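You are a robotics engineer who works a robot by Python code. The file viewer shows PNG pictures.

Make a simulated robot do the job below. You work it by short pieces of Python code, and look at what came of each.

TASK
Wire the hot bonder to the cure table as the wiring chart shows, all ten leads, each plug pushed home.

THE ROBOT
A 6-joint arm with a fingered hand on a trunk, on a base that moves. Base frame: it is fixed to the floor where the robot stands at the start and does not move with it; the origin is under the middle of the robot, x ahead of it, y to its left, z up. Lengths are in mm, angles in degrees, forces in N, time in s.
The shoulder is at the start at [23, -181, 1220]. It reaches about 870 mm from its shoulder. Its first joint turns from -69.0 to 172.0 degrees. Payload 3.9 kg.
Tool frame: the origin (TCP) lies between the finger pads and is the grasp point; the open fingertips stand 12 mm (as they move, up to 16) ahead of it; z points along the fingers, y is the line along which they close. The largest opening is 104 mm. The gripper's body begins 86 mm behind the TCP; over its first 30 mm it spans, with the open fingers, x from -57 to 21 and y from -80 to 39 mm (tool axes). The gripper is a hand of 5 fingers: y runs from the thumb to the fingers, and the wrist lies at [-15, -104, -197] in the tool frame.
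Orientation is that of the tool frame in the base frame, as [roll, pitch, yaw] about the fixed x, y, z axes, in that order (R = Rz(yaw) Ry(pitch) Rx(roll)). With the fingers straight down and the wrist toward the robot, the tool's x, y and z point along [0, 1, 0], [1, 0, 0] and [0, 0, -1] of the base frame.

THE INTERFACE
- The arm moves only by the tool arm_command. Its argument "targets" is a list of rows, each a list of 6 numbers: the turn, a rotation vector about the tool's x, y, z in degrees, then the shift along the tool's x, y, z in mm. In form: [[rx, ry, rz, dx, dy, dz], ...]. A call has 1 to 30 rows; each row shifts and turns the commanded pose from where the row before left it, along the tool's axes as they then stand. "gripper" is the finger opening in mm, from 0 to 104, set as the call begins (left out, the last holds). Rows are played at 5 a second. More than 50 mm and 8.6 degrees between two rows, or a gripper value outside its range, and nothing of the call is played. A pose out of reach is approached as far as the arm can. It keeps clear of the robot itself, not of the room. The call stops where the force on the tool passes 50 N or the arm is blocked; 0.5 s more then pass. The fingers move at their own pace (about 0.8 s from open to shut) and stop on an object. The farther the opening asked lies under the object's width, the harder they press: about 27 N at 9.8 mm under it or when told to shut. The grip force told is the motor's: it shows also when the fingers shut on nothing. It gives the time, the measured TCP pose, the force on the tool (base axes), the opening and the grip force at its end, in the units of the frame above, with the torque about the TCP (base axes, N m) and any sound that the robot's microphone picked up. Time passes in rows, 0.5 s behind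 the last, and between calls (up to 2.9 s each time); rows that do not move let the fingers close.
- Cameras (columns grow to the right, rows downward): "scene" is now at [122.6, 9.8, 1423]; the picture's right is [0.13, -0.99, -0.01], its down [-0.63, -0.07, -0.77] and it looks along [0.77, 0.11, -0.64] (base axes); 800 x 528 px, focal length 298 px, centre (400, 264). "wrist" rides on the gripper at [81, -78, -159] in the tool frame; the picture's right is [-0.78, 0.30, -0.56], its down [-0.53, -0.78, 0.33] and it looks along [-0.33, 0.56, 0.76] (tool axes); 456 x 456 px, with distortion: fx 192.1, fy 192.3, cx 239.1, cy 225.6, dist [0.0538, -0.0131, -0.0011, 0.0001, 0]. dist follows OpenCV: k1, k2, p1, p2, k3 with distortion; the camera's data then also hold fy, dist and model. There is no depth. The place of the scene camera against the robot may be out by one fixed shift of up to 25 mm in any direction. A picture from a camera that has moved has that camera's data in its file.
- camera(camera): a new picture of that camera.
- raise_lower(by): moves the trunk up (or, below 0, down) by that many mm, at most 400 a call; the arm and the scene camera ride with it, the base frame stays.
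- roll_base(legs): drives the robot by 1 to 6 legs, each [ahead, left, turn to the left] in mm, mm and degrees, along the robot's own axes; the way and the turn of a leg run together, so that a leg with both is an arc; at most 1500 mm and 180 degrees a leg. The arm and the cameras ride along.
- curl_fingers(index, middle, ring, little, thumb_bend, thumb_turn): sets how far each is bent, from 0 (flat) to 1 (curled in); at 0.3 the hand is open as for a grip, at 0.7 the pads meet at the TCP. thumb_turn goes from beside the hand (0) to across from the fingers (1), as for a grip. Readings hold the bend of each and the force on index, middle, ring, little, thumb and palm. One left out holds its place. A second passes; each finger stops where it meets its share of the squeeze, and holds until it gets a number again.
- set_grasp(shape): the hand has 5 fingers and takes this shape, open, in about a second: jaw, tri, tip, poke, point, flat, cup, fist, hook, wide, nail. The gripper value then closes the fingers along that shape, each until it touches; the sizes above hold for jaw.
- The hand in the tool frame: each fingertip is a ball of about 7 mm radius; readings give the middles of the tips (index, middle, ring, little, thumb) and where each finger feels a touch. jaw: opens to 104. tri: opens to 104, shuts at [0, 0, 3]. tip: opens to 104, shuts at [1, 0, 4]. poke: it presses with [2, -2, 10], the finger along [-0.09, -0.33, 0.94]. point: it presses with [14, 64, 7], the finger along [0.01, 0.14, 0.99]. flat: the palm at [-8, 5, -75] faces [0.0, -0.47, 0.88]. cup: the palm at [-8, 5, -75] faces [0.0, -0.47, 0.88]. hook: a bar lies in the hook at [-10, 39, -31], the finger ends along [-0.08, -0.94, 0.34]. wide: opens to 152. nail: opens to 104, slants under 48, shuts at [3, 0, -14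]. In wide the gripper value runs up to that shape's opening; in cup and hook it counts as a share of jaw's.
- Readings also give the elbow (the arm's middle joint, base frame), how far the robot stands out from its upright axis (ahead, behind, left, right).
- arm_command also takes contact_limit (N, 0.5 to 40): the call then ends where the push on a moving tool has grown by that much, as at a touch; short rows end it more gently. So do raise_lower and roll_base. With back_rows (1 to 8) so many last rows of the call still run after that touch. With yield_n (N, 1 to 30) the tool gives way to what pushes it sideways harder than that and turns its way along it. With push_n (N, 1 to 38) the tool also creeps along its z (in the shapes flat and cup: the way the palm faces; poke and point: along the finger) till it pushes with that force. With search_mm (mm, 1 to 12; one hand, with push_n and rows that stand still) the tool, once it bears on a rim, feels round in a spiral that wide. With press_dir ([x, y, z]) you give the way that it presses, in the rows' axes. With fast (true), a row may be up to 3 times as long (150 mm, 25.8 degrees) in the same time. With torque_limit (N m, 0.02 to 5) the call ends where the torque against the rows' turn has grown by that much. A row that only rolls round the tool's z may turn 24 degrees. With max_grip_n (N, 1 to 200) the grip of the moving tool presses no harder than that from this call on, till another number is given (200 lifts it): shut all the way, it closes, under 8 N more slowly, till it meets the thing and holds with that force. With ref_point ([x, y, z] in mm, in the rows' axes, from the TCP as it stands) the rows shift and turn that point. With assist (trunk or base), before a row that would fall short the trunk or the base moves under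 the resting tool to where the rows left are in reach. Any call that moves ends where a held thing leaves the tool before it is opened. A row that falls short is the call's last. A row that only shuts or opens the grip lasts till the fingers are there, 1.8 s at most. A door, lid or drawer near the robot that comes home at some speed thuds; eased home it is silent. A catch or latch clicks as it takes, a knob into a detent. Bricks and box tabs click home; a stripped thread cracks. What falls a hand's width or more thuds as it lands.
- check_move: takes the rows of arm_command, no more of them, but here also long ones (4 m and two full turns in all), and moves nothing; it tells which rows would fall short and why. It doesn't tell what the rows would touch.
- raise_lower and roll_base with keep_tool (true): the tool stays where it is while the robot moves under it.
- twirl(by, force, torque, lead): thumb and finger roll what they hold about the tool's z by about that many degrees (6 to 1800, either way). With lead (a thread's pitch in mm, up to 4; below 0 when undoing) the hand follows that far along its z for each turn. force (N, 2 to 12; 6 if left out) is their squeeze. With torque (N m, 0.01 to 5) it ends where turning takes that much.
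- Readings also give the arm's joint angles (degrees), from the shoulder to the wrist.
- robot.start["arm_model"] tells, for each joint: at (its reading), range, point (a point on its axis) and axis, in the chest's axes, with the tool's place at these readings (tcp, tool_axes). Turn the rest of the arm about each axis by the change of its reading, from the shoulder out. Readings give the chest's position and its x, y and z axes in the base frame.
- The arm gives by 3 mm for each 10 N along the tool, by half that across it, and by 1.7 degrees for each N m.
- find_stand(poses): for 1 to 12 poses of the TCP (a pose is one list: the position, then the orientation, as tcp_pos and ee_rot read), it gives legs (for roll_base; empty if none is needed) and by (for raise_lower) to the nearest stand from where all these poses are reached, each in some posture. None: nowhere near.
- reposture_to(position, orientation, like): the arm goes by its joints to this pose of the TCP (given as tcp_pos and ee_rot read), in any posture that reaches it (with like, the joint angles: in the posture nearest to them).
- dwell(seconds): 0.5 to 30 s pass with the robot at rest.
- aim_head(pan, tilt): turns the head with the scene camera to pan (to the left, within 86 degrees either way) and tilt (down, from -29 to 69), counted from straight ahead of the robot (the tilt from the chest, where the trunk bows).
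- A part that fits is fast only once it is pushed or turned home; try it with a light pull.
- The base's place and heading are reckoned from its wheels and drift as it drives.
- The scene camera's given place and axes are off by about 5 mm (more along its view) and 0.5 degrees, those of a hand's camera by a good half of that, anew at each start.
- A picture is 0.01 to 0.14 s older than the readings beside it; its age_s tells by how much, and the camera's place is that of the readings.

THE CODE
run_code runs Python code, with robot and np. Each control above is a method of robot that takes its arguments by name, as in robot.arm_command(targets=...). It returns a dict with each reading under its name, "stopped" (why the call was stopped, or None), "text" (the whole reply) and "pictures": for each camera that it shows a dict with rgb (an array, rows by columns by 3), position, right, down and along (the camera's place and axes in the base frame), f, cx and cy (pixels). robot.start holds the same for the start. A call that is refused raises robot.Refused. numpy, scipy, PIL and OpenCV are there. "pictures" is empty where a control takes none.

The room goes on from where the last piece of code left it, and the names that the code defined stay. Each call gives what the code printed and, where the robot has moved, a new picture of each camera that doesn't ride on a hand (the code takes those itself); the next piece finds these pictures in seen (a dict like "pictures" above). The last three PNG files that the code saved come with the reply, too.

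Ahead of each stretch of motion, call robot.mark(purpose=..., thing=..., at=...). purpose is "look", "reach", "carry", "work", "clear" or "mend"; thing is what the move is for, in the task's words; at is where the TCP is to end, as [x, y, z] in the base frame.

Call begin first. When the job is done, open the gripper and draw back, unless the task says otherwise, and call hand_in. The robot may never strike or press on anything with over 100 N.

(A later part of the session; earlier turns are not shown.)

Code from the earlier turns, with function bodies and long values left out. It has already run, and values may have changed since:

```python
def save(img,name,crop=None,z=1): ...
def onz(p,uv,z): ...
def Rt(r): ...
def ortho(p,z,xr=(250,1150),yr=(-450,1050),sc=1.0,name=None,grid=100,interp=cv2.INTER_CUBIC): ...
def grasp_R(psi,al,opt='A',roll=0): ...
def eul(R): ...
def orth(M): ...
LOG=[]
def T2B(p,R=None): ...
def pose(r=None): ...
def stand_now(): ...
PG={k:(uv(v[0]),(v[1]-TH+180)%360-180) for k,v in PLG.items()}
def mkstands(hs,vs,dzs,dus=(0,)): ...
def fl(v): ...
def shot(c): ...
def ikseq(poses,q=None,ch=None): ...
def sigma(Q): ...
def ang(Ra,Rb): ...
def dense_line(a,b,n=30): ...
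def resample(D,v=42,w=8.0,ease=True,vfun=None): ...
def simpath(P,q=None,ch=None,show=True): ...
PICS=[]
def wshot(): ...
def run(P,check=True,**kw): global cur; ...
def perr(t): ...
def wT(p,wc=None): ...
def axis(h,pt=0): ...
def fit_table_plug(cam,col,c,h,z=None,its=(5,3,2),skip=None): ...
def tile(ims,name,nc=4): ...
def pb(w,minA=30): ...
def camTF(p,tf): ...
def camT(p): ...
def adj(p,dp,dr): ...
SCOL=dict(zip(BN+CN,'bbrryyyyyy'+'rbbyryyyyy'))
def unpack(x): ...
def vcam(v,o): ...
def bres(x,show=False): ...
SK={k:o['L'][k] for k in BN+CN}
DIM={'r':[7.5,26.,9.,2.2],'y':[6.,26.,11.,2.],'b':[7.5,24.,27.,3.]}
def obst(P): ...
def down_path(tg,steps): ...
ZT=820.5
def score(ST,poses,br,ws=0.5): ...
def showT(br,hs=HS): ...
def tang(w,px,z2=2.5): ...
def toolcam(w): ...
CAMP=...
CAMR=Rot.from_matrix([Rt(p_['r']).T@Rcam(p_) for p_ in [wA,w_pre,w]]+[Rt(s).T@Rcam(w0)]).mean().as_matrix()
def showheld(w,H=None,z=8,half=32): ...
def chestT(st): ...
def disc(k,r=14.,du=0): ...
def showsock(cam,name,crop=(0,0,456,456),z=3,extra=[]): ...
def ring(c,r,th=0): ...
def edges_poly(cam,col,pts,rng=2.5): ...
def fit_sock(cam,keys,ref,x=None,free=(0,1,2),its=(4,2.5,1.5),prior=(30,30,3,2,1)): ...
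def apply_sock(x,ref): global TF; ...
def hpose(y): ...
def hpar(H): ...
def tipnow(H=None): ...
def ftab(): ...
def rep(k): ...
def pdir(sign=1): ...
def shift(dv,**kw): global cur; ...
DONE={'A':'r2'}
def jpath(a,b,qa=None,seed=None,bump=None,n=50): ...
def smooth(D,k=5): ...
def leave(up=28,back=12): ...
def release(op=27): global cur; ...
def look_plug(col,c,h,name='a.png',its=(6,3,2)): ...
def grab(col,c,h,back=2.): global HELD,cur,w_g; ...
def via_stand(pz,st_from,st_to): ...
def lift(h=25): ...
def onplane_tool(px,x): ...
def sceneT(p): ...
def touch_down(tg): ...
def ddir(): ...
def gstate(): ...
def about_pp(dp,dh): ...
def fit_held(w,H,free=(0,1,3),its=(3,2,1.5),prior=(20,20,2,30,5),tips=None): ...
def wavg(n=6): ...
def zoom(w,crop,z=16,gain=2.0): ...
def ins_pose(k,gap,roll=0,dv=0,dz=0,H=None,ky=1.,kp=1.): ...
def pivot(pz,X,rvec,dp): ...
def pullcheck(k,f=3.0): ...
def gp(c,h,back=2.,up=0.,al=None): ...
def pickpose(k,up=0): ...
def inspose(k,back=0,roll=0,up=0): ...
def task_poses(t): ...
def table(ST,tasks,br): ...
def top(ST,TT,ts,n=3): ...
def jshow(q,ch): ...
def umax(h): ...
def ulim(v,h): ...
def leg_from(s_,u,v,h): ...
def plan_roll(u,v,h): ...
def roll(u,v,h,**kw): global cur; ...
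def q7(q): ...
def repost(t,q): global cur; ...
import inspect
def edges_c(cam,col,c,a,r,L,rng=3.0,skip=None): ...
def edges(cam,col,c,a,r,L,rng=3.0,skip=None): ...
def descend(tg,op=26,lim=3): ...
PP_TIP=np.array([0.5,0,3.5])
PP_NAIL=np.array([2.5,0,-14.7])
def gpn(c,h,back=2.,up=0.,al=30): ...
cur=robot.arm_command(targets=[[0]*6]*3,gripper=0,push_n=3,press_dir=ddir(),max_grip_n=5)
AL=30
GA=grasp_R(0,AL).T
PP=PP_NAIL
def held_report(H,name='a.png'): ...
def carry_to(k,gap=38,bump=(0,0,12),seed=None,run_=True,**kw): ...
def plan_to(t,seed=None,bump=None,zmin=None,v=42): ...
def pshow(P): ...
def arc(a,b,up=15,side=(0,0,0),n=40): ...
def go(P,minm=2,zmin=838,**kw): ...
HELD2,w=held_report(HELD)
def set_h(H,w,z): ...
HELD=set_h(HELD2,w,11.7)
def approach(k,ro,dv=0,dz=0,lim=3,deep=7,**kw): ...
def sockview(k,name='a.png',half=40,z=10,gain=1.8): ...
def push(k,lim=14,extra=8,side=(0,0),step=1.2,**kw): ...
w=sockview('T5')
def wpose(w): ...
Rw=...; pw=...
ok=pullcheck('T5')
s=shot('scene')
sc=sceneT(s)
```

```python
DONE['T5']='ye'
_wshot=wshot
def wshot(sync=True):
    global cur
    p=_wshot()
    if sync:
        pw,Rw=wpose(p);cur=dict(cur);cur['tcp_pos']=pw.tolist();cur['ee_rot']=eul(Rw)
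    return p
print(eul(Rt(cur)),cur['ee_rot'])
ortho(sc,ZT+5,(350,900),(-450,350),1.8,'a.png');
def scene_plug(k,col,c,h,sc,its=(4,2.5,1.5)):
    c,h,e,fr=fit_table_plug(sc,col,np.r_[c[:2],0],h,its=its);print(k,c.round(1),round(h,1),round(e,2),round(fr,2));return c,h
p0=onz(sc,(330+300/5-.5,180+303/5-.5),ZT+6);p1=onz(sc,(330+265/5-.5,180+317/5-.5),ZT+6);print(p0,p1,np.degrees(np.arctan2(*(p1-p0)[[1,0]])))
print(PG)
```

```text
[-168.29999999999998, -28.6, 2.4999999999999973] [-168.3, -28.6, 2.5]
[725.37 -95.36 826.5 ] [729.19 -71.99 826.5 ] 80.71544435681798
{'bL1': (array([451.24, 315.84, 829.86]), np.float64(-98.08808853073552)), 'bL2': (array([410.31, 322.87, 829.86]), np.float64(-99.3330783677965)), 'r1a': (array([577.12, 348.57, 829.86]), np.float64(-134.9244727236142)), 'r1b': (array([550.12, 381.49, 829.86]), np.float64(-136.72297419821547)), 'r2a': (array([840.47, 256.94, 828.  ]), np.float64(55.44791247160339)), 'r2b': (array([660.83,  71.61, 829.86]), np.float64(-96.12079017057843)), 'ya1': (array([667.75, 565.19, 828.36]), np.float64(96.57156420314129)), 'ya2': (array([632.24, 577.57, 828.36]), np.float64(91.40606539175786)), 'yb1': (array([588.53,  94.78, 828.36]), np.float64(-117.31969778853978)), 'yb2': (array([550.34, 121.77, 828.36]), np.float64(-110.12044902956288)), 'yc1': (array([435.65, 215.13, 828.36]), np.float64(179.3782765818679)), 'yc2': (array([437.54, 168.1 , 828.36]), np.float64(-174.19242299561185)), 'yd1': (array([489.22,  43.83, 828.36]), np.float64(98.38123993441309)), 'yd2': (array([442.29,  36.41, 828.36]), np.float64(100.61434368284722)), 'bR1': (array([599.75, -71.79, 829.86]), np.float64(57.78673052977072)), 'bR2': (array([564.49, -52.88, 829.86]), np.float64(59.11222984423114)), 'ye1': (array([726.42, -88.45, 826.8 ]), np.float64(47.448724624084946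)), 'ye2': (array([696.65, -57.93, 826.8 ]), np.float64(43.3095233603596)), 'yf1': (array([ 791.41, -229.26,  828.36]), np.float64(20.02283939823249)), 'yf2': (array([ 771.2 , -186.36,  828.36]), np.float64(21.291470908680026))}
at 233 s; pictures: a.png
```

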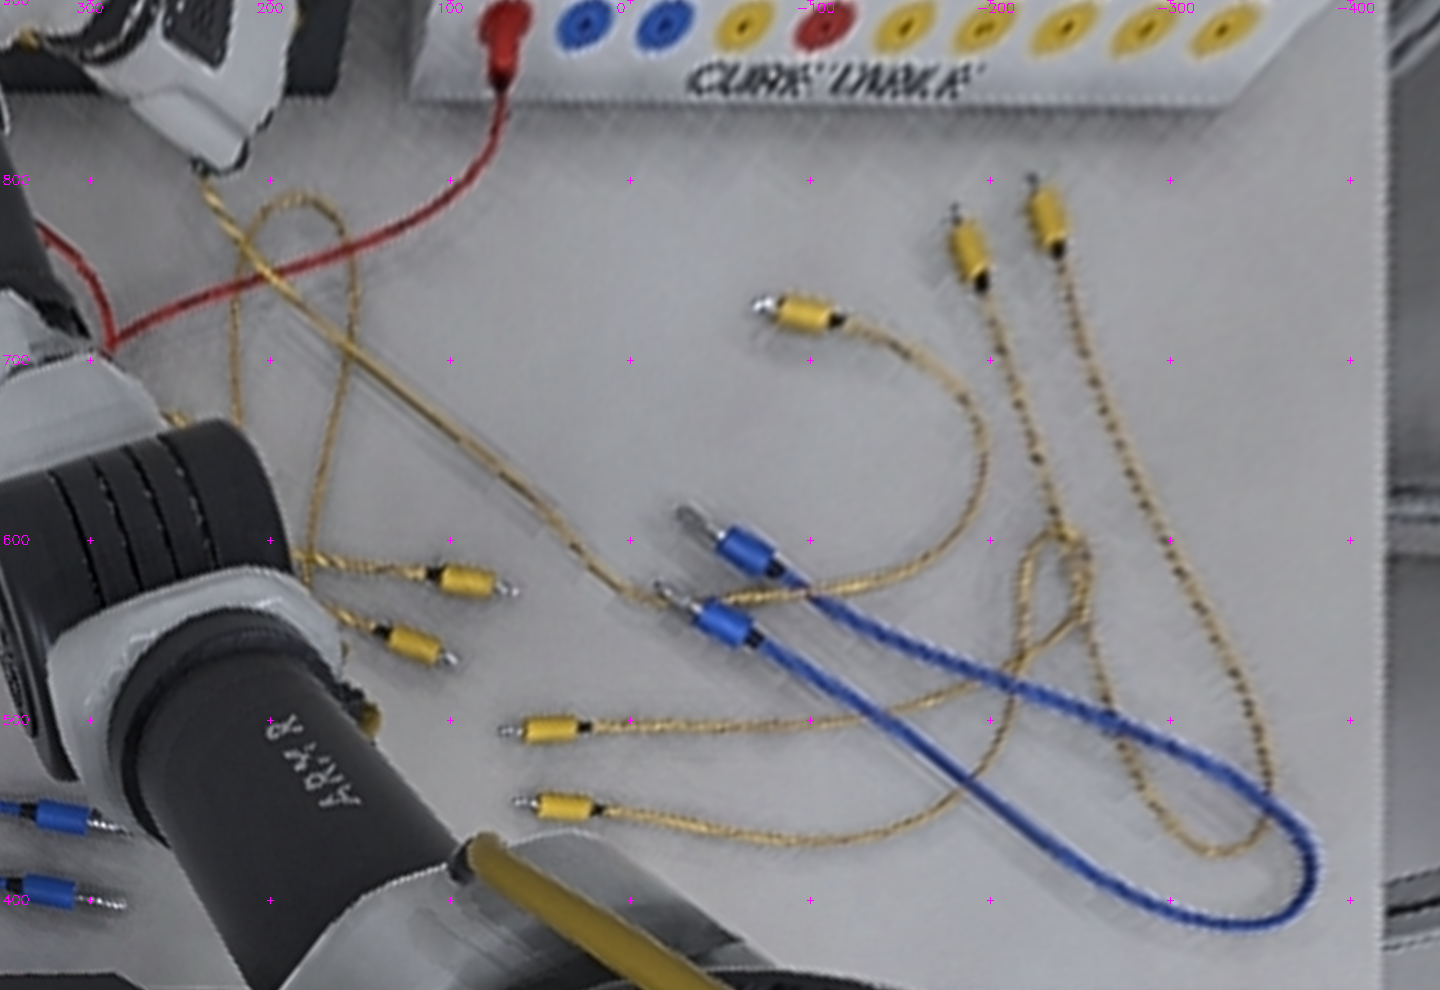

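```python
PG['ye1']=scene_plug('ye1','y',np.array([725.4,-95.4]),81,sc)
for k,col,c_,h_ in [('bR1','b',(595,-64),55),('bR2','b',(555,-52),60),('yb1','y',(578,90),-98),('yb2','y',(542,120),-115),('yd1','y',(495,44),92),('yd2','y',(452,36),85),('yf1','y',(780,-232),18),('yf2','y',(760,-188),20)]:
    print(PG[k][0].round(),round(PG[k][1]),end='  ');r_=scene_plug(k,col,np.array(c_,float),h_,sc)
    if k in('bR1','bR2','yb1','yb2'): PG[k]=r_
PG['bR1']=(PG['bR1'][0],PG['bR1'][1])
MODE={'y':dict(PP=PP_NAIL,AL=30,hz=7.0),'r':dict(PP=PP_TIP,AL=27,hz=9.2),'b':dict(PP=PP_TIP,AL=27,hz=9.2)}
def gpm(col,c,h,back=1.5,up=0.,al=None):
    m=MODE[col];R=grasp_R(h,m['AL'] if al is None else al);return (np.r_[np.array(c)[:2],ZT+m['hz']+up]-back*axis(h)-R@m['PP'],R)
def insm(k,back=0,roll=0,up=0,al=None):
    m=MODE[SCOL[k]];R=grasp_R(0,m['AL'] if al is None else al,'A',roll);return (SK[k]+[-15-back,0,up]-R@m['PP'],R)
def task_poses(t,al=None,ro=6):
    return [insm(t,-7,ro,0,al),insm(t,DIM[SCOL[t]][2]+40,ro,10,al)] if t in SK else [gpm(t[0],*PG[t],al=al),gpm(t[0],*PG[t],up=45,al=al)]
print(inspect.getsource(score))
STN=mkstands((5,15,25,35,45),range(-250,760,50),(70,))
tasksN=['ye1','yf1','yf2','yd1','yd2','bR1','bR2','K','J','H','G','C','B','T6','T3','T1','V2','V1']
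TN=table(STN,tasksN,'N')
def showtab(ST,TT,keys):
    hs=sorted({s_[2] for s_ in ST});
    for hh in hs:
        idx=[i for i,s_ in enumerate(ST) if s_[2]==hh];print('h',hh,' '.join('%4d'%ST[i][1] for i in idx))
        for k in keys: print('%6s'%k,' '.join('%4s'%(int(TT[k][i]) if TT[k][i]>0 else '.') for i in idx))
showtab(STN,TN,tasksN)
```

```text
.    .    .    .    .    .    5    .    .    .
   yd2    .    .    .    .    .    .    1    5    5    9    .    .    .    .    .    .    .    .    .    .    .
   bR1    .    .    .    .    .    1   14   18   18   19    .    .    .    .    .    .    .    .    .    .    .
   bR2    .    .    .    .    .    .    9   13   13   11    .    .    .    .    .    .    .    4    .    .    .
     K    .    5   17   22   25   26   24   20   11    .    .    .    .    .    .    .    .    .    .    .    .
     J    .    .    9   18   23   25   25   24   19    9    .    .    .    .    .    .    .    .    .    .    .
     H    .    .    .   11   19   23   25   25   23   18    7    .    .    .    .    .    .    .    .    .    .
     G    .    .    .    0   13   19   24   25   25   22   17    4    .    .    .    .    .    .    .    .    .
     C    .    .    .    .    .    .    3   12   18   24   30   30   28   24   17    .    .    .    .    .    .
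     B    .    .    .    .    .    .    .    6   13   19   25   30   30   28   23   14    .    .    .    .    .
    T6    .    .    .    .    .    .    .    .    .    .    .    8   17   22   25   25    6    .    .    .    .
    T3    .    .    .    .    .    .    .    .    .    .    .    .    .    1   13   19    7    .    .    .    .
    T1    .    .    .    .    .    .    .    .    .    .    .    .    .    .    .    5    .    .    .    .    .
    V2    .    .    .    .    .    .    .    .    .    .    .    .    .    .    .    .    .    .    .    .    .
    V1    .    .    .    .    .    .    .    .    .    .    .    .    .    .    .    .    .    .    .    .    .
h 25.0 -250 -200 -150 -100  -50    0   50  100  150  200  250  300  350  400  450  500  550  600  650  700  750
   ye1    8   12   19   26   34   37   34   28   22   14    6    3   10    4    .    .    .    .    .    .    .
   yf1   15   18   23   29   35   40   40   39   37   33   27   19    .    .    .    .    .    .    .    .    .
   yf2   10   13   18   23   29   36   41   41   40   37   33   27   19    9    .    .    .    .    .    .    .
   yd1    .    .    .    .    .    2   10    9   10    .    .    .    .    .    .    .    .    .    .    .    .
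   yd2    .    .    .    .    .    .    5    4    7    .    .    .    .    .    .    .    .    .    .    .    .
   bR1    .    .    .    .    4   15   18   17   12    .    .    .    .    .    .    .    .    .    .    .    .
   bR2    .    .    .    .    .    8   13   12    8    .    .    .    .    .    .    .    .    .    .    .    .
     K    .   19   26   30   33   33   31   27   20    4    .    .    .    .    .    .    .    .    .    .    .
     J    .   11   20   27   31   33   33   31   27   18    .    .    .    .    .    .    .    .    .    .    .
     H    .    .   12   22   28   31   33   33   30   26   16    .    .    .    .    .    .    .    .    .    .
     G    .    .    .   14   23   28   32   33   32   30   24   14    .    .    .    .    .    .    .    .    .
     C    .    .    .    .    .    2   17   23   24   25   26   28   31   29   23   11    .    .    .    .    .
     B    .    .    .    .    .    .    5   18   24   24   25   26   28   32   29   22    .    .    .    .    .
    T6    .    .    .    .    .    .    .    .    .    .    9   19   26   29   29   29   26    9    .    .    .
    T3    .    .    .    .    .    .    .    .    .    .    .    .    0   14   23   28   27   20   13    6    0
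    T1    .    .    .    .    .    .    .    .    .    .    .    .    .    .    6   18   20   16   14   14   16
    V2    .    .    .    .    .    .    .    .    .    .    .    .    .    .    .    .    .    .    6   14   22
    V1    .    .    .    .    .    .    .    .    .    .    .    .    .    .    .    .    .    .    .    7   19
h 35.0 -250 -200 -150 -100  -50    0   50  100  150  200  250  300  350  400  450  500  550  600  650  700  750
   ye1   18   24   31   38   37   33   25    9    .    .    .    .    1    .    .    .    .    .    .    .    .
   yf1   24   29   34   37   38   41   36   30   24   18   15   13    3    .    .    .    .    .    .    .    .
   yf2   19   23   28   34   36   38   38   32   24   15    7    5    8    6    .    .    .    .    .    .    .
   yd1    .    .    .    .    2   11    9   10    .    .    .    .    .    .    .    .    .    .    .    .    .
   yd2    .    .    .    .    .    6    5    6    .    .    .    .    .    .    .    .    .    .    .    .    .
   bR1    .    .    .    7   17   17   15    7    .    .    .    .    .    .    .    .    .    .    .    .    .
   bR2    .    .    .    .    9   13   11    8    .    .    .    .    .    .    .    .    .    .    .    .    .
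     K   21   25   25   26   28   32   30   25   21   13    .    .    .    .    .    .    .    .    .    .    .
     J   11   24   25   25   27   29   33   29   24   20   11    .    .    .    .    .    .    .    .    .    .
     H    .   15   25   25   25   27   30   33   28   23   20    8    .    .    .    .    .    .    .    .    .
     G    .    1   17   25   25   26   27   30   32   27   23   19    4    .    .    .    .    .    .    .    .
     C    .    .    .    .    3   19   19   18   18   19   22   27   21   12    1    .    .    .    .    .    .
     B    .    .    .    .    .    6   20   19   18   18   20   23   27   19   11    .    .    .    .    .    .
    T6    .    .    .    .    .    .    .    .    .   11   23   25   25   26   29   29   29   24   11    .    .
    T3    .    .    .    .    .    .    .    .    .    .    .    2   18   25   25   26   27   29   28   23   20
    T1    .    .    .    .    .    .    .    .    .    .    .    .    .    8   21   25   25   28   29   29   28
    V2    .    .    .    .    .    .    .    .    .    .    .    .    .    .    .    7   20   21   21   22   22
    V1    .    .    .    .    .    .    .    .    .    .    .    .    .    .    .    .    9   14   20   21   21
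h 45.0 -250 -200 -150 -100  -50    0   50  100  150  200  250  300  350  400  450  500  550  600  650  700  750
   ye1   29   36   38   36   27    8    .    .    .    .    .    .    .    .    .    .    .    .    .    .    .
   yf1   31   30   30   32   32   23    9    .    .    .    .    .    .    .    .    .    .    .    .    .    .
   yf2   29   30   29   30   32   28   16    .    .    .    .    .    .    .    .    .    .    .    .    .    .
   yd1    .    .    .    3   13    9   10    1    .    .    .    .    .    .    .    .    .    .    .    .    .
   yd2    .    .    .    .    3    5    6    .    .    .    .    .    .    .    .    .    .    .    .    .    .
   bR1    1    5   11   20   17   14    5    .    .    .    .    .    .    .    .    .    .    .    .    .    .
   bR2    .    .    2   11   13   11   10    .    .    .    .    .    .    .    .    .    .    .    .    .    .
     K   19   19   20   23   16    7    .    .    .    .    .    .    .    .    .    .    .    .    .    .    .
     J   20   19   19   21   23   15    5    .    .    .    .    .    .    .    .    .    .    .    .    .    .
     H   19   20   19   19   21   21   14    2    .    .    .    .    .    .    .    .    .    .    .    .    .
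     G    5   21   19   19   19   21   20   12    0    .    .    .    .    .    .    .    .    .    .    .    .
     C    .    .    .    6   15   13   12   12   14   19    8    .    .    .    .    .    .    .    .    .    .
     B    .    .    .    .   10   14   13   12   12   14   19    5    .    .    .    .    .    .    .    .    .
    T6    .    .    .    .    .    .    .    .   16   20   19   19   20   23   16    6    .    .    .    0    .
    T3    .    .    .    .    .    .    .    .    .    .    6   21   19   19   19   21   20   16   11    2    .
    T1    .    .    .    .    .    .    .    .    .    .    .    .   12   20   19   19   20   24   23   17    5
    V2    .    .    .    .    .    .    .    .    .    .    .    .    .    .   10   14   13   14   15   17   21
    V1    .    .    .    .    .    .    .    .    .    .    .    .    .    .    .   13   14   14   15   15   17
at 233 s; pictures: none, as the robot has not moved
```

```python
def showtab(ST,TT,keys,hs=None):
    for hh in hs or sorted({s_[2] for s_ in ST}):
        idx=[i for i,s_ in enumerate(ST) if s_[2]==hh];print('h',int(hh))
        print('  '+' | '.join('%s %d..%d(%d)'%(k,min(vs),max(vs),max(TT[k][idx])) for k in keys for vs in [[ST[i][1] for i in idx if TT[k][i]>3]] if vs))
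STP=mkstands((20,30,40,50,60,70,80,90),range(-500,860,25),(120,))
tasksP=['r1a','r1b','ya1','ya2','yb1','yb2','yc1','yc2','bL1','bL2','yd1','yd2','bR1','bR2','J','G','F','E','D','C','B','T4','T3','T2','T1','H1','V2','V1']
TP=table(STP,tasksP,'P-');showtab(STP,TP,tasksP)
STN2=mkstands((5,15,25,35,45,55),range(-300,860,25),(70,));TN2=table(STN2,tasksP+['ye1','yf1','yf2','K','H','T6'],'N');print('N');showtab(STN2,TN2,list(TN2))
st=[stand_now()];print({k:round(float(v[0])) for k,v in table(st,['ye1','yf1','yf2','T6','H','K'],'N').items()})
```

```text
h 20
  ya1 725..850(23) | ya2 500..850(14) | yc1 -75..600(24) | yc2 -125..575(19) | bL1 825..850(8) | bL2 800..850(13) | yd1 0..550(9)
h 30
  ya1 400..850(18) | ya2 500..675(19) | yc1 -125..625(34) | yc2 -150..575(30) | bL1 725..850(14) | bL2 675..775(14) | yd1 -25..125(11) | yd2 -25..75(7)
h 40
  r1b 250..725(4) | ya1 375..600(17) | ya2 500..650(13) | yb1 475..550(9) | yb2 450..575(10) | yc1 -150..625(39) | yc2 -175..575(36) | bL1 575..700(13) | bL2 550..650(14) | J 150..175(5) | G 250..275(5) | F 275..300(5) | E 275..375(11) | D 375..400(5) | C 350..450(10) | B 400..500(11) | T2 800..800(5) | T1 825..850(6) | H1 850..850(3)
h 50
  r1a 225..650(13) | r1b 200..750(17) | ya1 375..575(13) | yb1 325..550(16) | yb2 300..575(16) | yc1 -200..325(37) | yc2 -225..275(40) | bL1 475..575(14) | bL2 475..575(16) | J 0..200(18) | G 75..275(18) | F 125..325(18) | E 125..375(15) | D 225..400(18) | C 225..300(13) | B 250..350(14) | T4 550..675(14) | T3 600..750(14) | T2 650..825(16) | T1 700..850(18) | H1 725..850(16) | V2 775..850(14) | V1 800..850(12)
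h 60
  r1a 150..650(20) | r1b 150..750(23) | yb1 200..550(16) | yb2 150..575(18) | yc1 -225..225(31) | yc2 -250..200(35) | bL1 375..475(18) | bL2 375..500(20) | J -125..0(17) | G -50..75(15) | F 0..125(17) | E 0..100(17) | D 75..200(15) | C 100..175(15) | B 125..225(15) | T4 425..550(16) | T3 450..650(15) | T2 500..700(17) | T1 550..725(17) | H1 600..725(16) | V2 650..725(13) | V1 700..775(15)
h 70
  r1a 100..375(24) | r1b 100..400(26) | yb1 75..250(17) | yb2 0..250(21) | yc1 -250..175(25) | yc2 -275..125(30) | bL1 250..425(19) | bL2 250..425(23) | J -225..-125(18) | G -175..-50(17) | F -125..0(18) | E -100..0(17) | D -50..75(17) | C -25..75(16) | B 25..125(17) | T4 300..425(18) | T3 325..450(17) | T2 375..500(18) | T1 425..550(18) | H1 475..600(18) | V2 525..625(17) | V1 575..675(16)
h 80
  r1a 25..275(27) | r1b 25..300(29) | yb1 -50..150(20) | yb2 -150..150(22) | yc1 -275..75(21) | yc2 -300..75(25) | bL1 125..350(24) | bL2 -50..375(25) | J -325..-225(18) | G -250..-150(20) | F -225..-100(20) | E -200..-100(21) | D -150..-25(21) | C -125..-25(19) | B -100..25(21) | T4 175..325(19) | T3 225..350(21) | T2 275..400(20) | T1 300..450(19) | H1 375..475(20) | V2 400..525(21) | V1 450..575(19)
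h 90
  r1a -25..175(25) | r1b -25..200(28) | yb1 -175..50(22) | yb2 -175..50(25) | yc1 -325..0(20) | yc2 -350..-25(25) | bL1 -75..300(25) | bL2 -75..325(27) | J -425..-300(19) | G -325..-225(19) | F -300..-200(21) | E -275..-200(18) | D -225..-100(22) | C -225..-100(20) | B -175..-75(18) | T4 75..225(21) | T3 125..275(22) | T2 150..300(21) | T1 200..350(21) | H1 250..400(19) | V2 300..425(18) | V1 350..475(18)
N
h 5
  ya1 525..850(36) | ya2 575..850(37) | yc1 450..500(4) | yd1 100..600(15) | yd2 100..600(11) | bR1 75..575(23) | bR2 75..575(18) | J -125..175(19) | G -50..275(20) | F 0..300(19) | E 25..375(24) | D 75..400(20) | C 125..450(24) | B 150..475(24) | T4 425..475(11) | T3 450..475(5) | H1 850..850(3) | V2 850..850(6) | V1 850..850(7) | ye1 -75..400(37) | yf1 -150..325(33) | yf2 -75..400(35) | K -150..150(20) | H -75..225(20) | T6 325..500(19)
h 15
  ya1 475..850(37) | ya2 525..850(37) | yc1 300..650(21) | yc2 300..575(17) | yd1 50..600(14) | yd2 75..225(9) | bR1 25..575(19) | bR2 50..600(14) | J -175..200(25) | G -75..300(26) | F -50..325(25) | E -25..400(30) | D 50..425(26) | C 50..475(30) | B 100..500(30) | T4 375..550(23) | T3 425..550(19) | T2 450..550(14) | T1 500..850(8) | H1 775..850(25) | V2 775..850(27) | V1 800..850(27) | ye1 -175..400(37) | yf1 -225..325(37) | yf2 -225..400(38) | K -200..175(26) | H -125..250(26) | T6 300..550(25)
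h 25
  ya1 375..825(37) | ya2 450..800(33) | yc1 200..700(23) | yc2 200..650(22) | yd1 25..175(13) | yd2 25..175(7) | bR1 -50..150(19) | bR2 0..150(14) | J -200..225(33) | G -125..325(33) | F -100..350(33) | E -75..425(33) | D 0..450(33) | C 25..500(32) | B 50..525(32) | T4 325..650(29) | T3 375..725(29) | T2 400..850(27) | T1 450..850(23) | H1 525..850(33) | V2 650..850(28) | V1 700..850(26) | ye1 -300..400(38) | yf1 -275..325(40) | yf2 -275..400(41) | K -225..200(33) | H -175..275(33) | T6 250..600(29)
h 35
  ya1 225..725(34) | ya2 325..700(29) | yc1 -50..700(20) | yc2 -100..650(22) | yd1 -25..125(11) | yd2 0..125(6) | bR1 -125..100(19) | bR2 -75..100(15) | J -250..250(33) | G -175..350(32) | F -150..375(33) | E -125..450(29) | D -50..475(32) | C -50..425(27) | B 0..475(27) | T4 275..775(29) | T3 325..850(29) | T2 350..850(29) | T1 400..850(29) | H1 450..850(29) | V2 500..850(26) | V1 550..850(24) | ye1 -300..100(38) | yf1 -300..350(41) | yf2 -300..400(39) | K -275..225(32) | H -225..300(33) | T6 200..650(29)
h 45
  r1a 475..800(10) | r1b 450..850(14) | ya1 150..600(35) | ya2 125..625(29) | yb1 425..600(5) | yb2 375..650(7) | yc1 -250..250(22) | yc2 -250..200(23) | bL1 525..525(3) | yd1 -100..75(13) | yd2 -50..75(6) | bR1 -200..50(20) | bR2 -125..50(16) | J -300..50(23) | G -250..125(23) | F -200..175(23) | E -175..200(21) | D -125..250(23) | C -100..250(19) | B -50..300(19) | T4 225..650(23) | T3 250..675(23) | T2 300..725(24) | T1 350..750(25) | H1 400..775(24) | V2 450..800(21) | V1 500..825(18) | ye1 -300..0(38) | yf1 -300..50(34) | yf2 -300..75(32) | K -300..0(23) | H -275..75(23) | T6 125..500(23)
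h 55
  r1a 300..450(17) | r1b 300..450(18) | ya1 100..525(37) | ya2 100..550(31) | yb1 275..625(5) | yb2 225..275(8) | yc1 -275..175(26) | yc2 -300..125(26) | bL1 425..425(4) | bL2 450..450(3) | yd1 -150..50(12) | yd2 -75..25(7) | bR1 -300..0(22) | bR2 -300..0(16) | J -300..-125(17) | G -275..-25(16) | F -250..0(16) | E -225..50(14) | D -175..100(16) | C -150..125(11) | B -100..150(11) | T4 150..425(16) | T3 200..475(16) | T2 225..500(16) | T1 275..575(17) | H1 350..650(14) | V2 375..675(13) | V1 425..725(12) | ye1 -300..-100(38) | yf1 -300..-75(27) | yf2 -300..-50(26) | K -300..-150(16) | H -300..-75(16) | T6 75..350(16)
{'ye1': 14, 'yf1': -99, 'yf2': 20, 'T6': 17, 'H': -99, 'K': -99}
at 233 s; pictures: none, as the robot has not moved
```

```python
def setmode(col,al=None):
    global PP,AL,GA,HZ
    m=MODE[col];PP=m['PP'];AL=m['AL'] if al is None else al;GA=grasp_R(0,AL).T;HZ=m['hz']
def gp(c,h,back=1.5,up=0.,al=None):
    R=grasp_R(h,AL if al is None else al);return (np.r_[np.array(c)[:2],ZT+HZ+up]-back*axis(h)-R@PP,R)
def prepose(c,h,up=32,back=20,side=4):
    t=gp(c,h,back=back,up=up);return (t[0]+side*axis(h+90),t[1])
setmode('y');c,h=PG['yf2']
D,a,qa=leave(26,14);t=prepose(c,h);P=resample(smooth(D+arc(a,t,12,(-25,0,0))[1:],6));pshow(P);simpath(P)
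Q,E=ikseq(P+[gp(c,h)]);print(Q[-1].round(),E[-1],sigma(Q[-1:]))
release(23);gstate()
robot.mark(purpose='reach',thing='yellow lead plug',at=fl(T2B(gp(c,h)[0])))
D,a,qa=leave(26,14);P=resample(smooth(D+arc(a,t,12,(-25,0,0))[1:],6));go(P)
c,h=look_plug('y',c,h)
```

```text
[[829, 246, 887], [813, 211, 894], [800, 172, 894], [788, 133, 894], [777, 93, 893], [768, 53, 890], [761, 13, 887], [756, -28, 883], [753, -68, 878], [751, -109, 872], [751, -149, 866], [751, -178, 862], [751, -190, 860]]
{'n': 13, 'err': np.float64(0.0), 'margin': [70.0, 19.0, 45.0, 125.0, 34.0, 42.0], 'clear': 43, 'sigma': 59, 'step': 12, 'zmin': 846, 'qend': [7.0, 47.0, 59.0, 15.0, -38.0, 93.0]}
[ 19.  41.  43.  11. -31.  85.] 0.0023417781850254157 [47.59]
t 234.4 z 854.2 w 23.5 grip 0.1 [0.1, 0.0, 0.0, 0.0, 0.0, 0.0] tips [2.2, 18.7, -14.3] [2.0, -20.6, -14.7] touch None F [ 1.   0.2 -0.2] None
{'n': 13, 'err': np.float64(0.0), 'margin': [70.0, 19.0, 46.0, 125.0, 34.0, 42.0], 'clear': 44, 'sigma': 59, 'step': 12, 'zmin': 846, 'qend': [7.0, 47.0, 59.0, 15.0, -38.0, 93.0]}
plug [ 770.9 -187.4  826.8] 21.5 res 0.06 frac 1.0
at 238 s; pictures: scene, a.png
```

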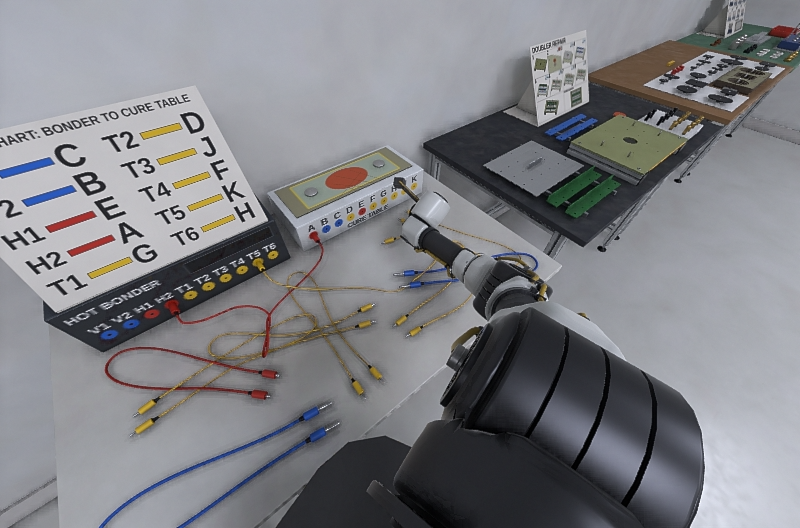

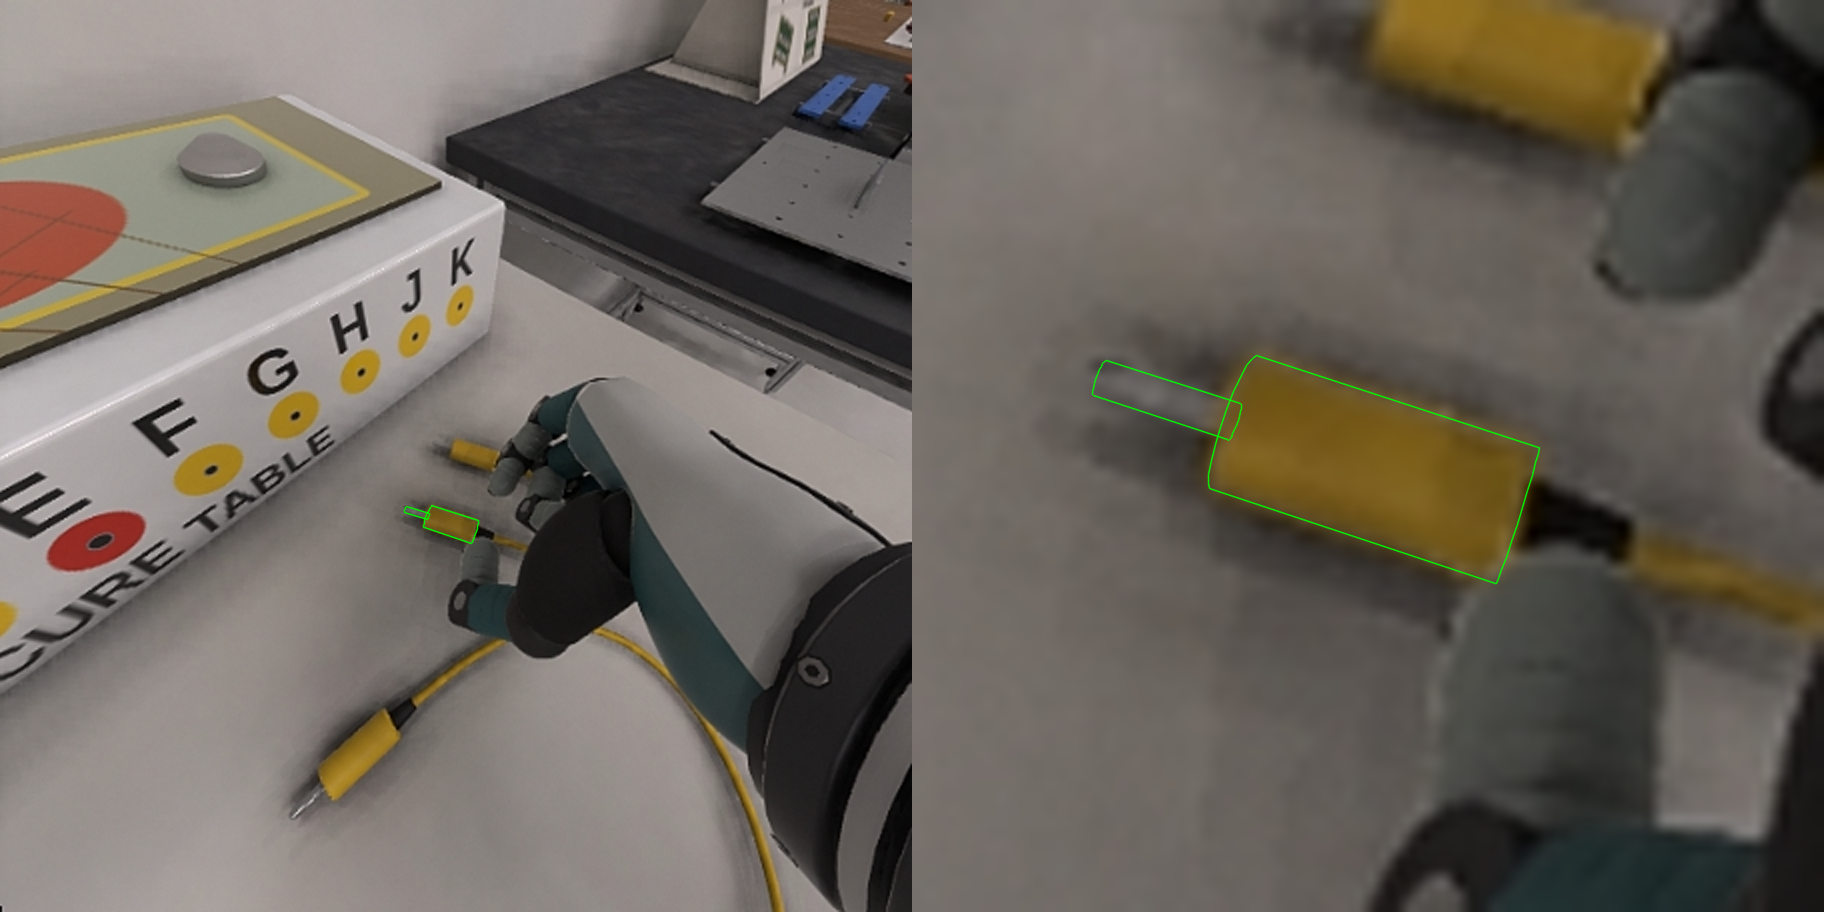

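```python
def descend(tg,op=None,lim=3,hi=13):
    a=pose();mid=(tg[0]+[0,0,hi],tg[1])
    P=resample(dense_line(a,mid,10),v=12,ease=False)+down_path(tg,[8,4,2,0.8,-0.4,-1.6,-2.8,-4]);Q,inf=simpath(P,show=False)
    assert min(inf['margin'])>2 and inf['err']<1,inf
    kw={} if op is None else dict(gripper=op)
    run(P,contact_limit=lim,**kw);p,R=pose();e=perr(tg);print('down: err',e,'tips z',(p+np.array(cur['fingertips'])[[0,4]]@R.T)[:,2].round(1),cur.get('touch'));return e[0]
def shut(col,c,h,f=5,push=3,n=3):
    global cur,HELD,w
    cur=robot.arm_command(targets=[[0]*6]*n,gripper=0,push_n=push,press_dir=ddir(),max_grip_n=f);LOG.append(cur['text']);gstate()
    p,R=pose();H=dict(col=col,c=R.T@(np.r_[c[:2],ZT+DIM[col][0]]-p),a=R.T@axis(h));y=hpar(H);print('expected',y.round(1));y[1]=1;H['c'],H['a']=hpose(y)
    HELD,w=held_report(H,'b.png')
def liftup(k,f=14,hgt=29):
    global HELD,w
    robot.mark(purpose='carry',thing='lead plug to socket '+k,at=fl(T2B(insm(k,40)[0])))
    shift([[0,0,5]]+[[0,0,(hgt-5)/3]]*3,gripper=0,max_grip_n=f);gstate();HELD,w=held_report(HELD)
setmode('y',28);tg=gp(c,h)
e=descend(tg)
if abs(e[2])<2.5:
    shut('y',c,h)
    if cur['gripper_force']>3.5 and cur['width']>5: liftup('T6')
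```

```text
STOP stopped in row 10: the force on the tool changed by as much as was asked; the commanded pose now lies on the row's line, as far along as the tool got
down: err (array([1.2, 0.6, 1.4]), array([-0.4, -0.5,  0. ])) tips z [828.5 829. ] [None, None, None, None, [-1.8, -21.8, -7.2]]
t 243.3 z 814.4 w 7.3 grip 4.8 [7.1, 0.1, 0.0, 0.0, 5.1, 0.0] tips [4.9, 9.0, -14.0] [2.6, -14.0, -15.1] touch [[2.1, 6.8, -12.3], None, None, None, [2.7, -8.2, -15.5]] F [ 0.  -0.2  3. ] None
expected [-4.   0.5 12.4 -0.2 -0. ]
held [-4.6  1.6 12.4  1.1 -0. ] 0.15 | pitch free [-4.7  1.6 12.4  0.3 -1.7] 0.13 | contacts mid [-4.4  0.7 13.4]
t 245.2 z 843.6 w 6.7 grip 6.6 [5.5, 0.1, 0.0, 0.0, 5.5, 0.0] tips [4.9, 9.0, -14.0] [2.6, -14.0, -15.1] touch [[4.3, 6.0, -13.2], None, None, None, [3.6, -7.3, -15.5]] F [ 0.2 -0.9  0.3] None
held [-4.6  1.6 12.4  1.9 -0. ] 0.14 | pitch free [-4.7  1.6 12.4  1.5 -1.1] 0.14 | contacts mid [-3.2  0.6 14.5]
at 245 s; pictures: scene, b.png, a.png
```

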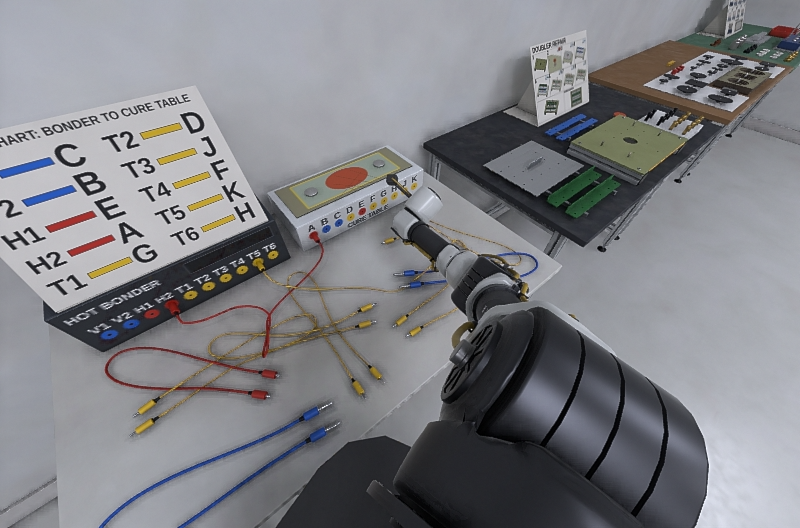

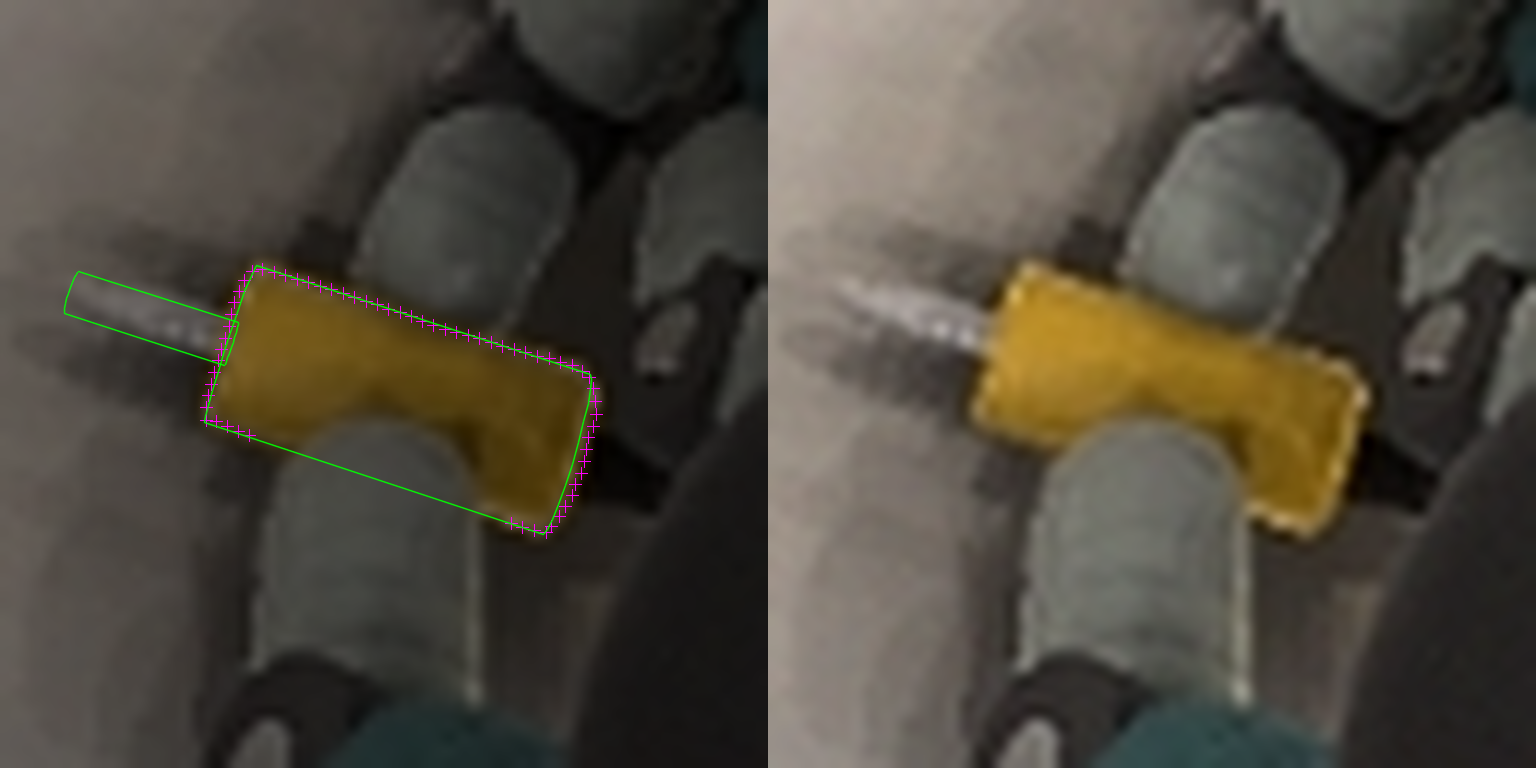

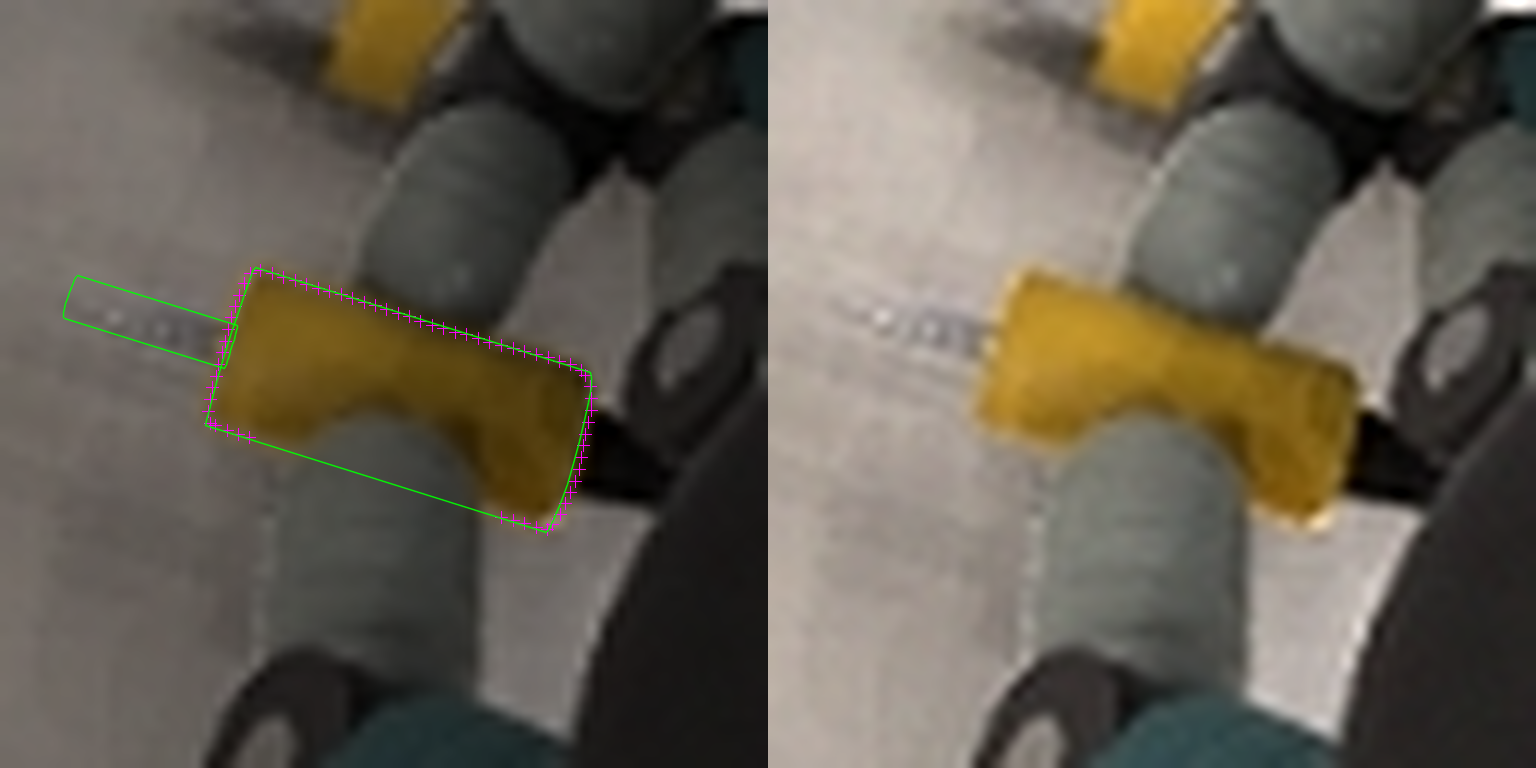

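```python
def at_socket(k,keys,free=(0,1,2)):
    global w,HELD2,xs
    HELD2,w=held_report(HELD);cam=wT(w);xs,n,e=fit_sock(cam,keys,k,free=free,its=(8,4,2.5,1.5));print('sock',xs.round(2),n,round(e,2))
    apply_sock(xs,k);showsock(wT(w),'b.png',z=2)
ROLL=8;t=ins_pose('T6',38,ROLL);P=resample(arc(pose(),t,20,(-14,0,0)));pshow(P)
if go(P,gripper=0,max_grip_n=18):
    gstate();at_socket('T6',['T2','T3','T4','T6'])
```

```text
[[768, -166, 860], [766, -125, 868], [765, -84, 874], [765, -43, 878], [766, -1, 881], [769, 40, 881], [773, 82, 880], [779, 123, 876], [786, 164, 872], [790, 192, 868], [792, 204, 866]]
{'n': 11, 'err': np.float64(0.0), 'margin': [76.0, 22.0, 57.0, 126.0, 35.0, 49.0], 'clear': 67, 'sigma': 68, 'step': 9, 'zmin': 846, 'qend': [31.0, -1.0, 60.0, -38.0, -80.0, 123.0]}
t 248.4 z 850.7 w 5.0 grip 7.9 [7.8, 0.0, 0.0, 0.1, 7.4, 0.0] tips [4.3, 8.3, -13.2] [2.6, -14.0, -15.1] touch [[3.4, 4.9, -12.5], None, None, None, [2.4, -7.9, -14.3]] F [ 0.3 -0.2 -0.6] None
held [-4.9  2.3 12.4  4.1 -0. ] 0.14 | pitch free [-4.9  2.3 12.4  4.  -0.2] 0.13 | contacts mid [-3.7  1.5 13.2]
sock [ 0.45  1.73 -0.1   0.    0.  ] {'T3': 147, 'T4': 110, 'T6': 68} 0.12
at 248 s; pictures: scene, a.png, b.png
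```

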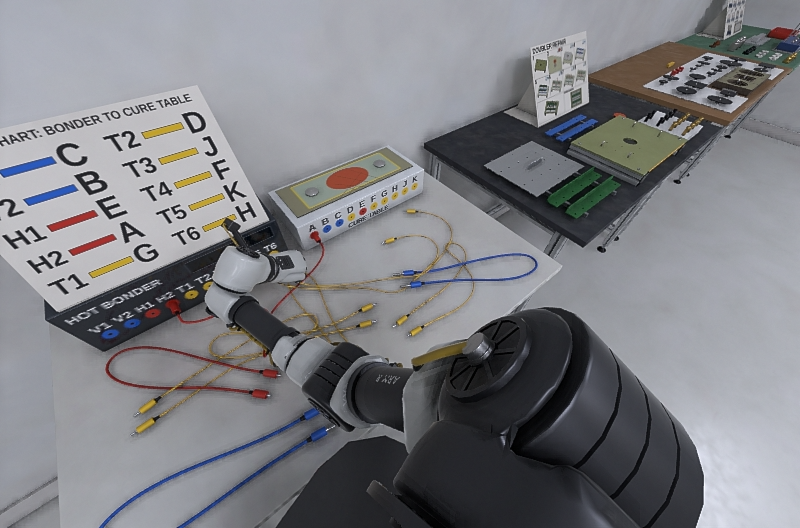

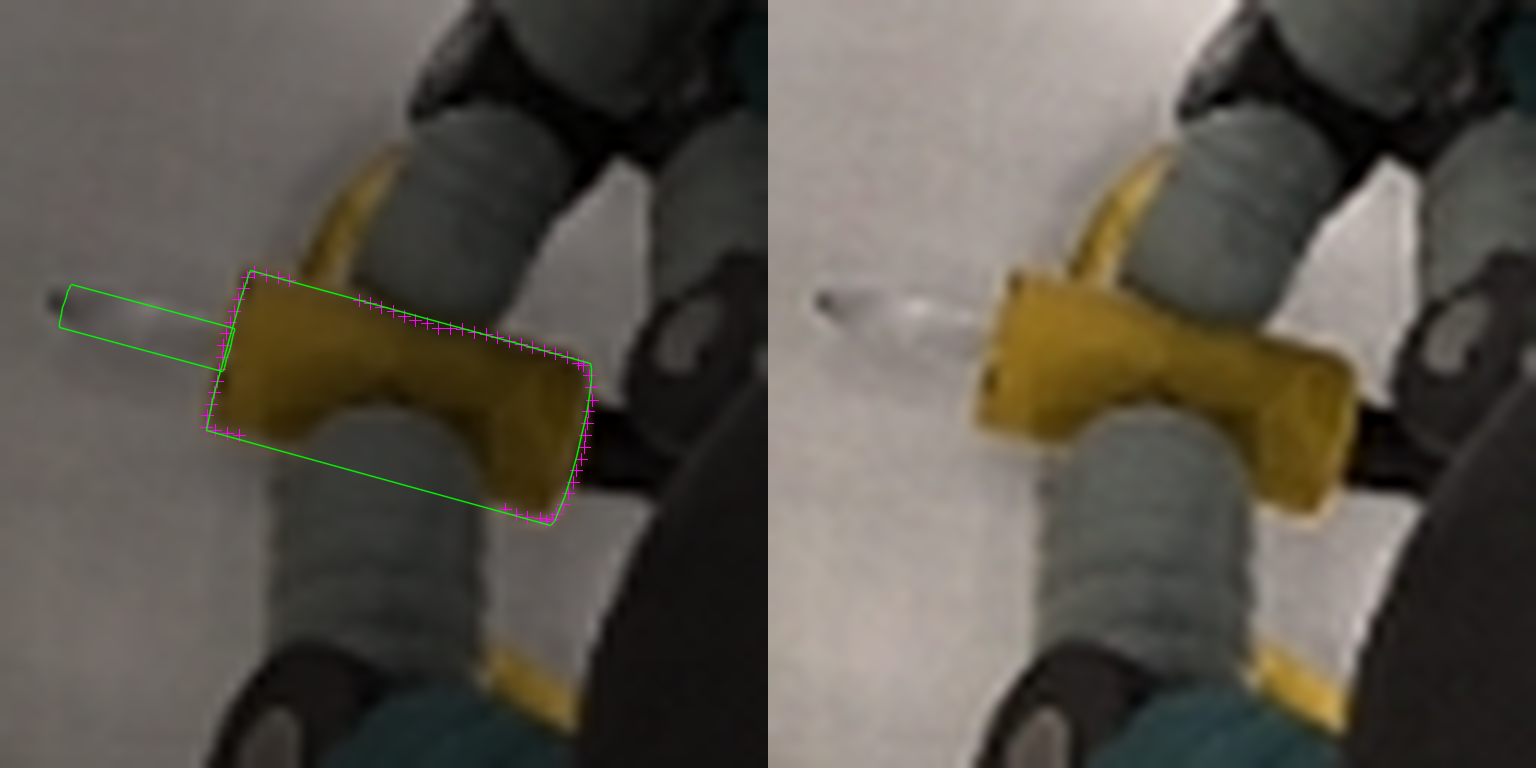

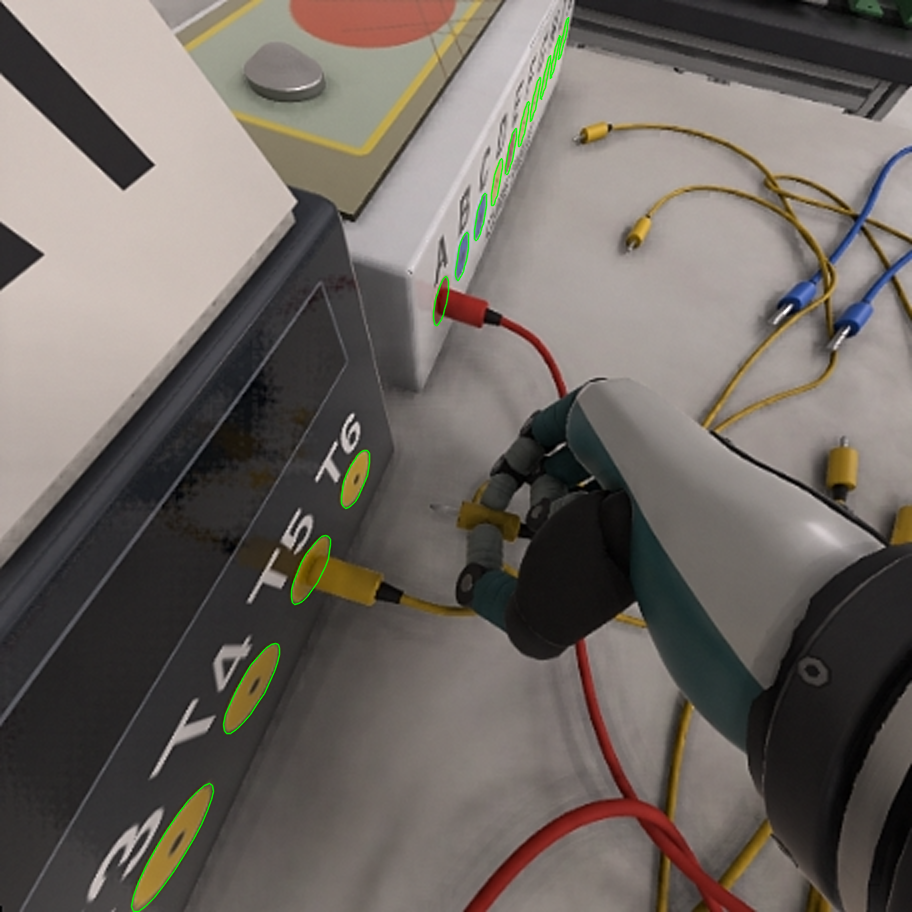

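```python
HELD=set_h(HELD2,w,11.2)
approach('T6',ROLL,deep=9);gstate();w=sockview('T6');rep('T6')
```

```text
held [-4.8  1.8 11.2  4.  -0. ]
STOP stopped in row 12: the force on the tool changed by as much as was asked; the commanded pose now lies on the row's line, as far along as the tool got
tip-socket [ 2.9 -0.5 -2.1] F [-1.5 -0.5  0.1] w 5.0 touch [[5.1, 4.0, -10.7], [4.0, -7.5, -13.1]] ["stopped in row 12: the force on the tool changed by as much as was asked; the commanded pose now lies on the row's line, as far along as the tool got"]
t 251.7 z 851.3 w 5.0 grip 10.7 [9.8, 0.0, 0.0, 0.1, 9.8, 0.0] tips [3.2, 7.8, -12.7] [2.6, -14.0, -15.1] touch [[5.1, 4.0, -10.7], None, None, None, [4.0, -7.5, -13.1]] F [-1.5 -0.5  0.1] stopped in row 12: the force on the tool changed by as much as was asked; the commanded pose now lies on the row's line, as far along as the tool got
tip-socket [ 2.8 -1.6 -1.5] F [-1.5 -0.5  0.1] w 5.0 touch [[5.1, 4.0, -10.7], [4.0, -7.5, -13.1]] ["stopped in row 12: the force on the tool changed by as much as was asked; the commanded pose now lies on the row's line, as far along as the tool got"]
at 252 s; pictures: scene, a.png
```

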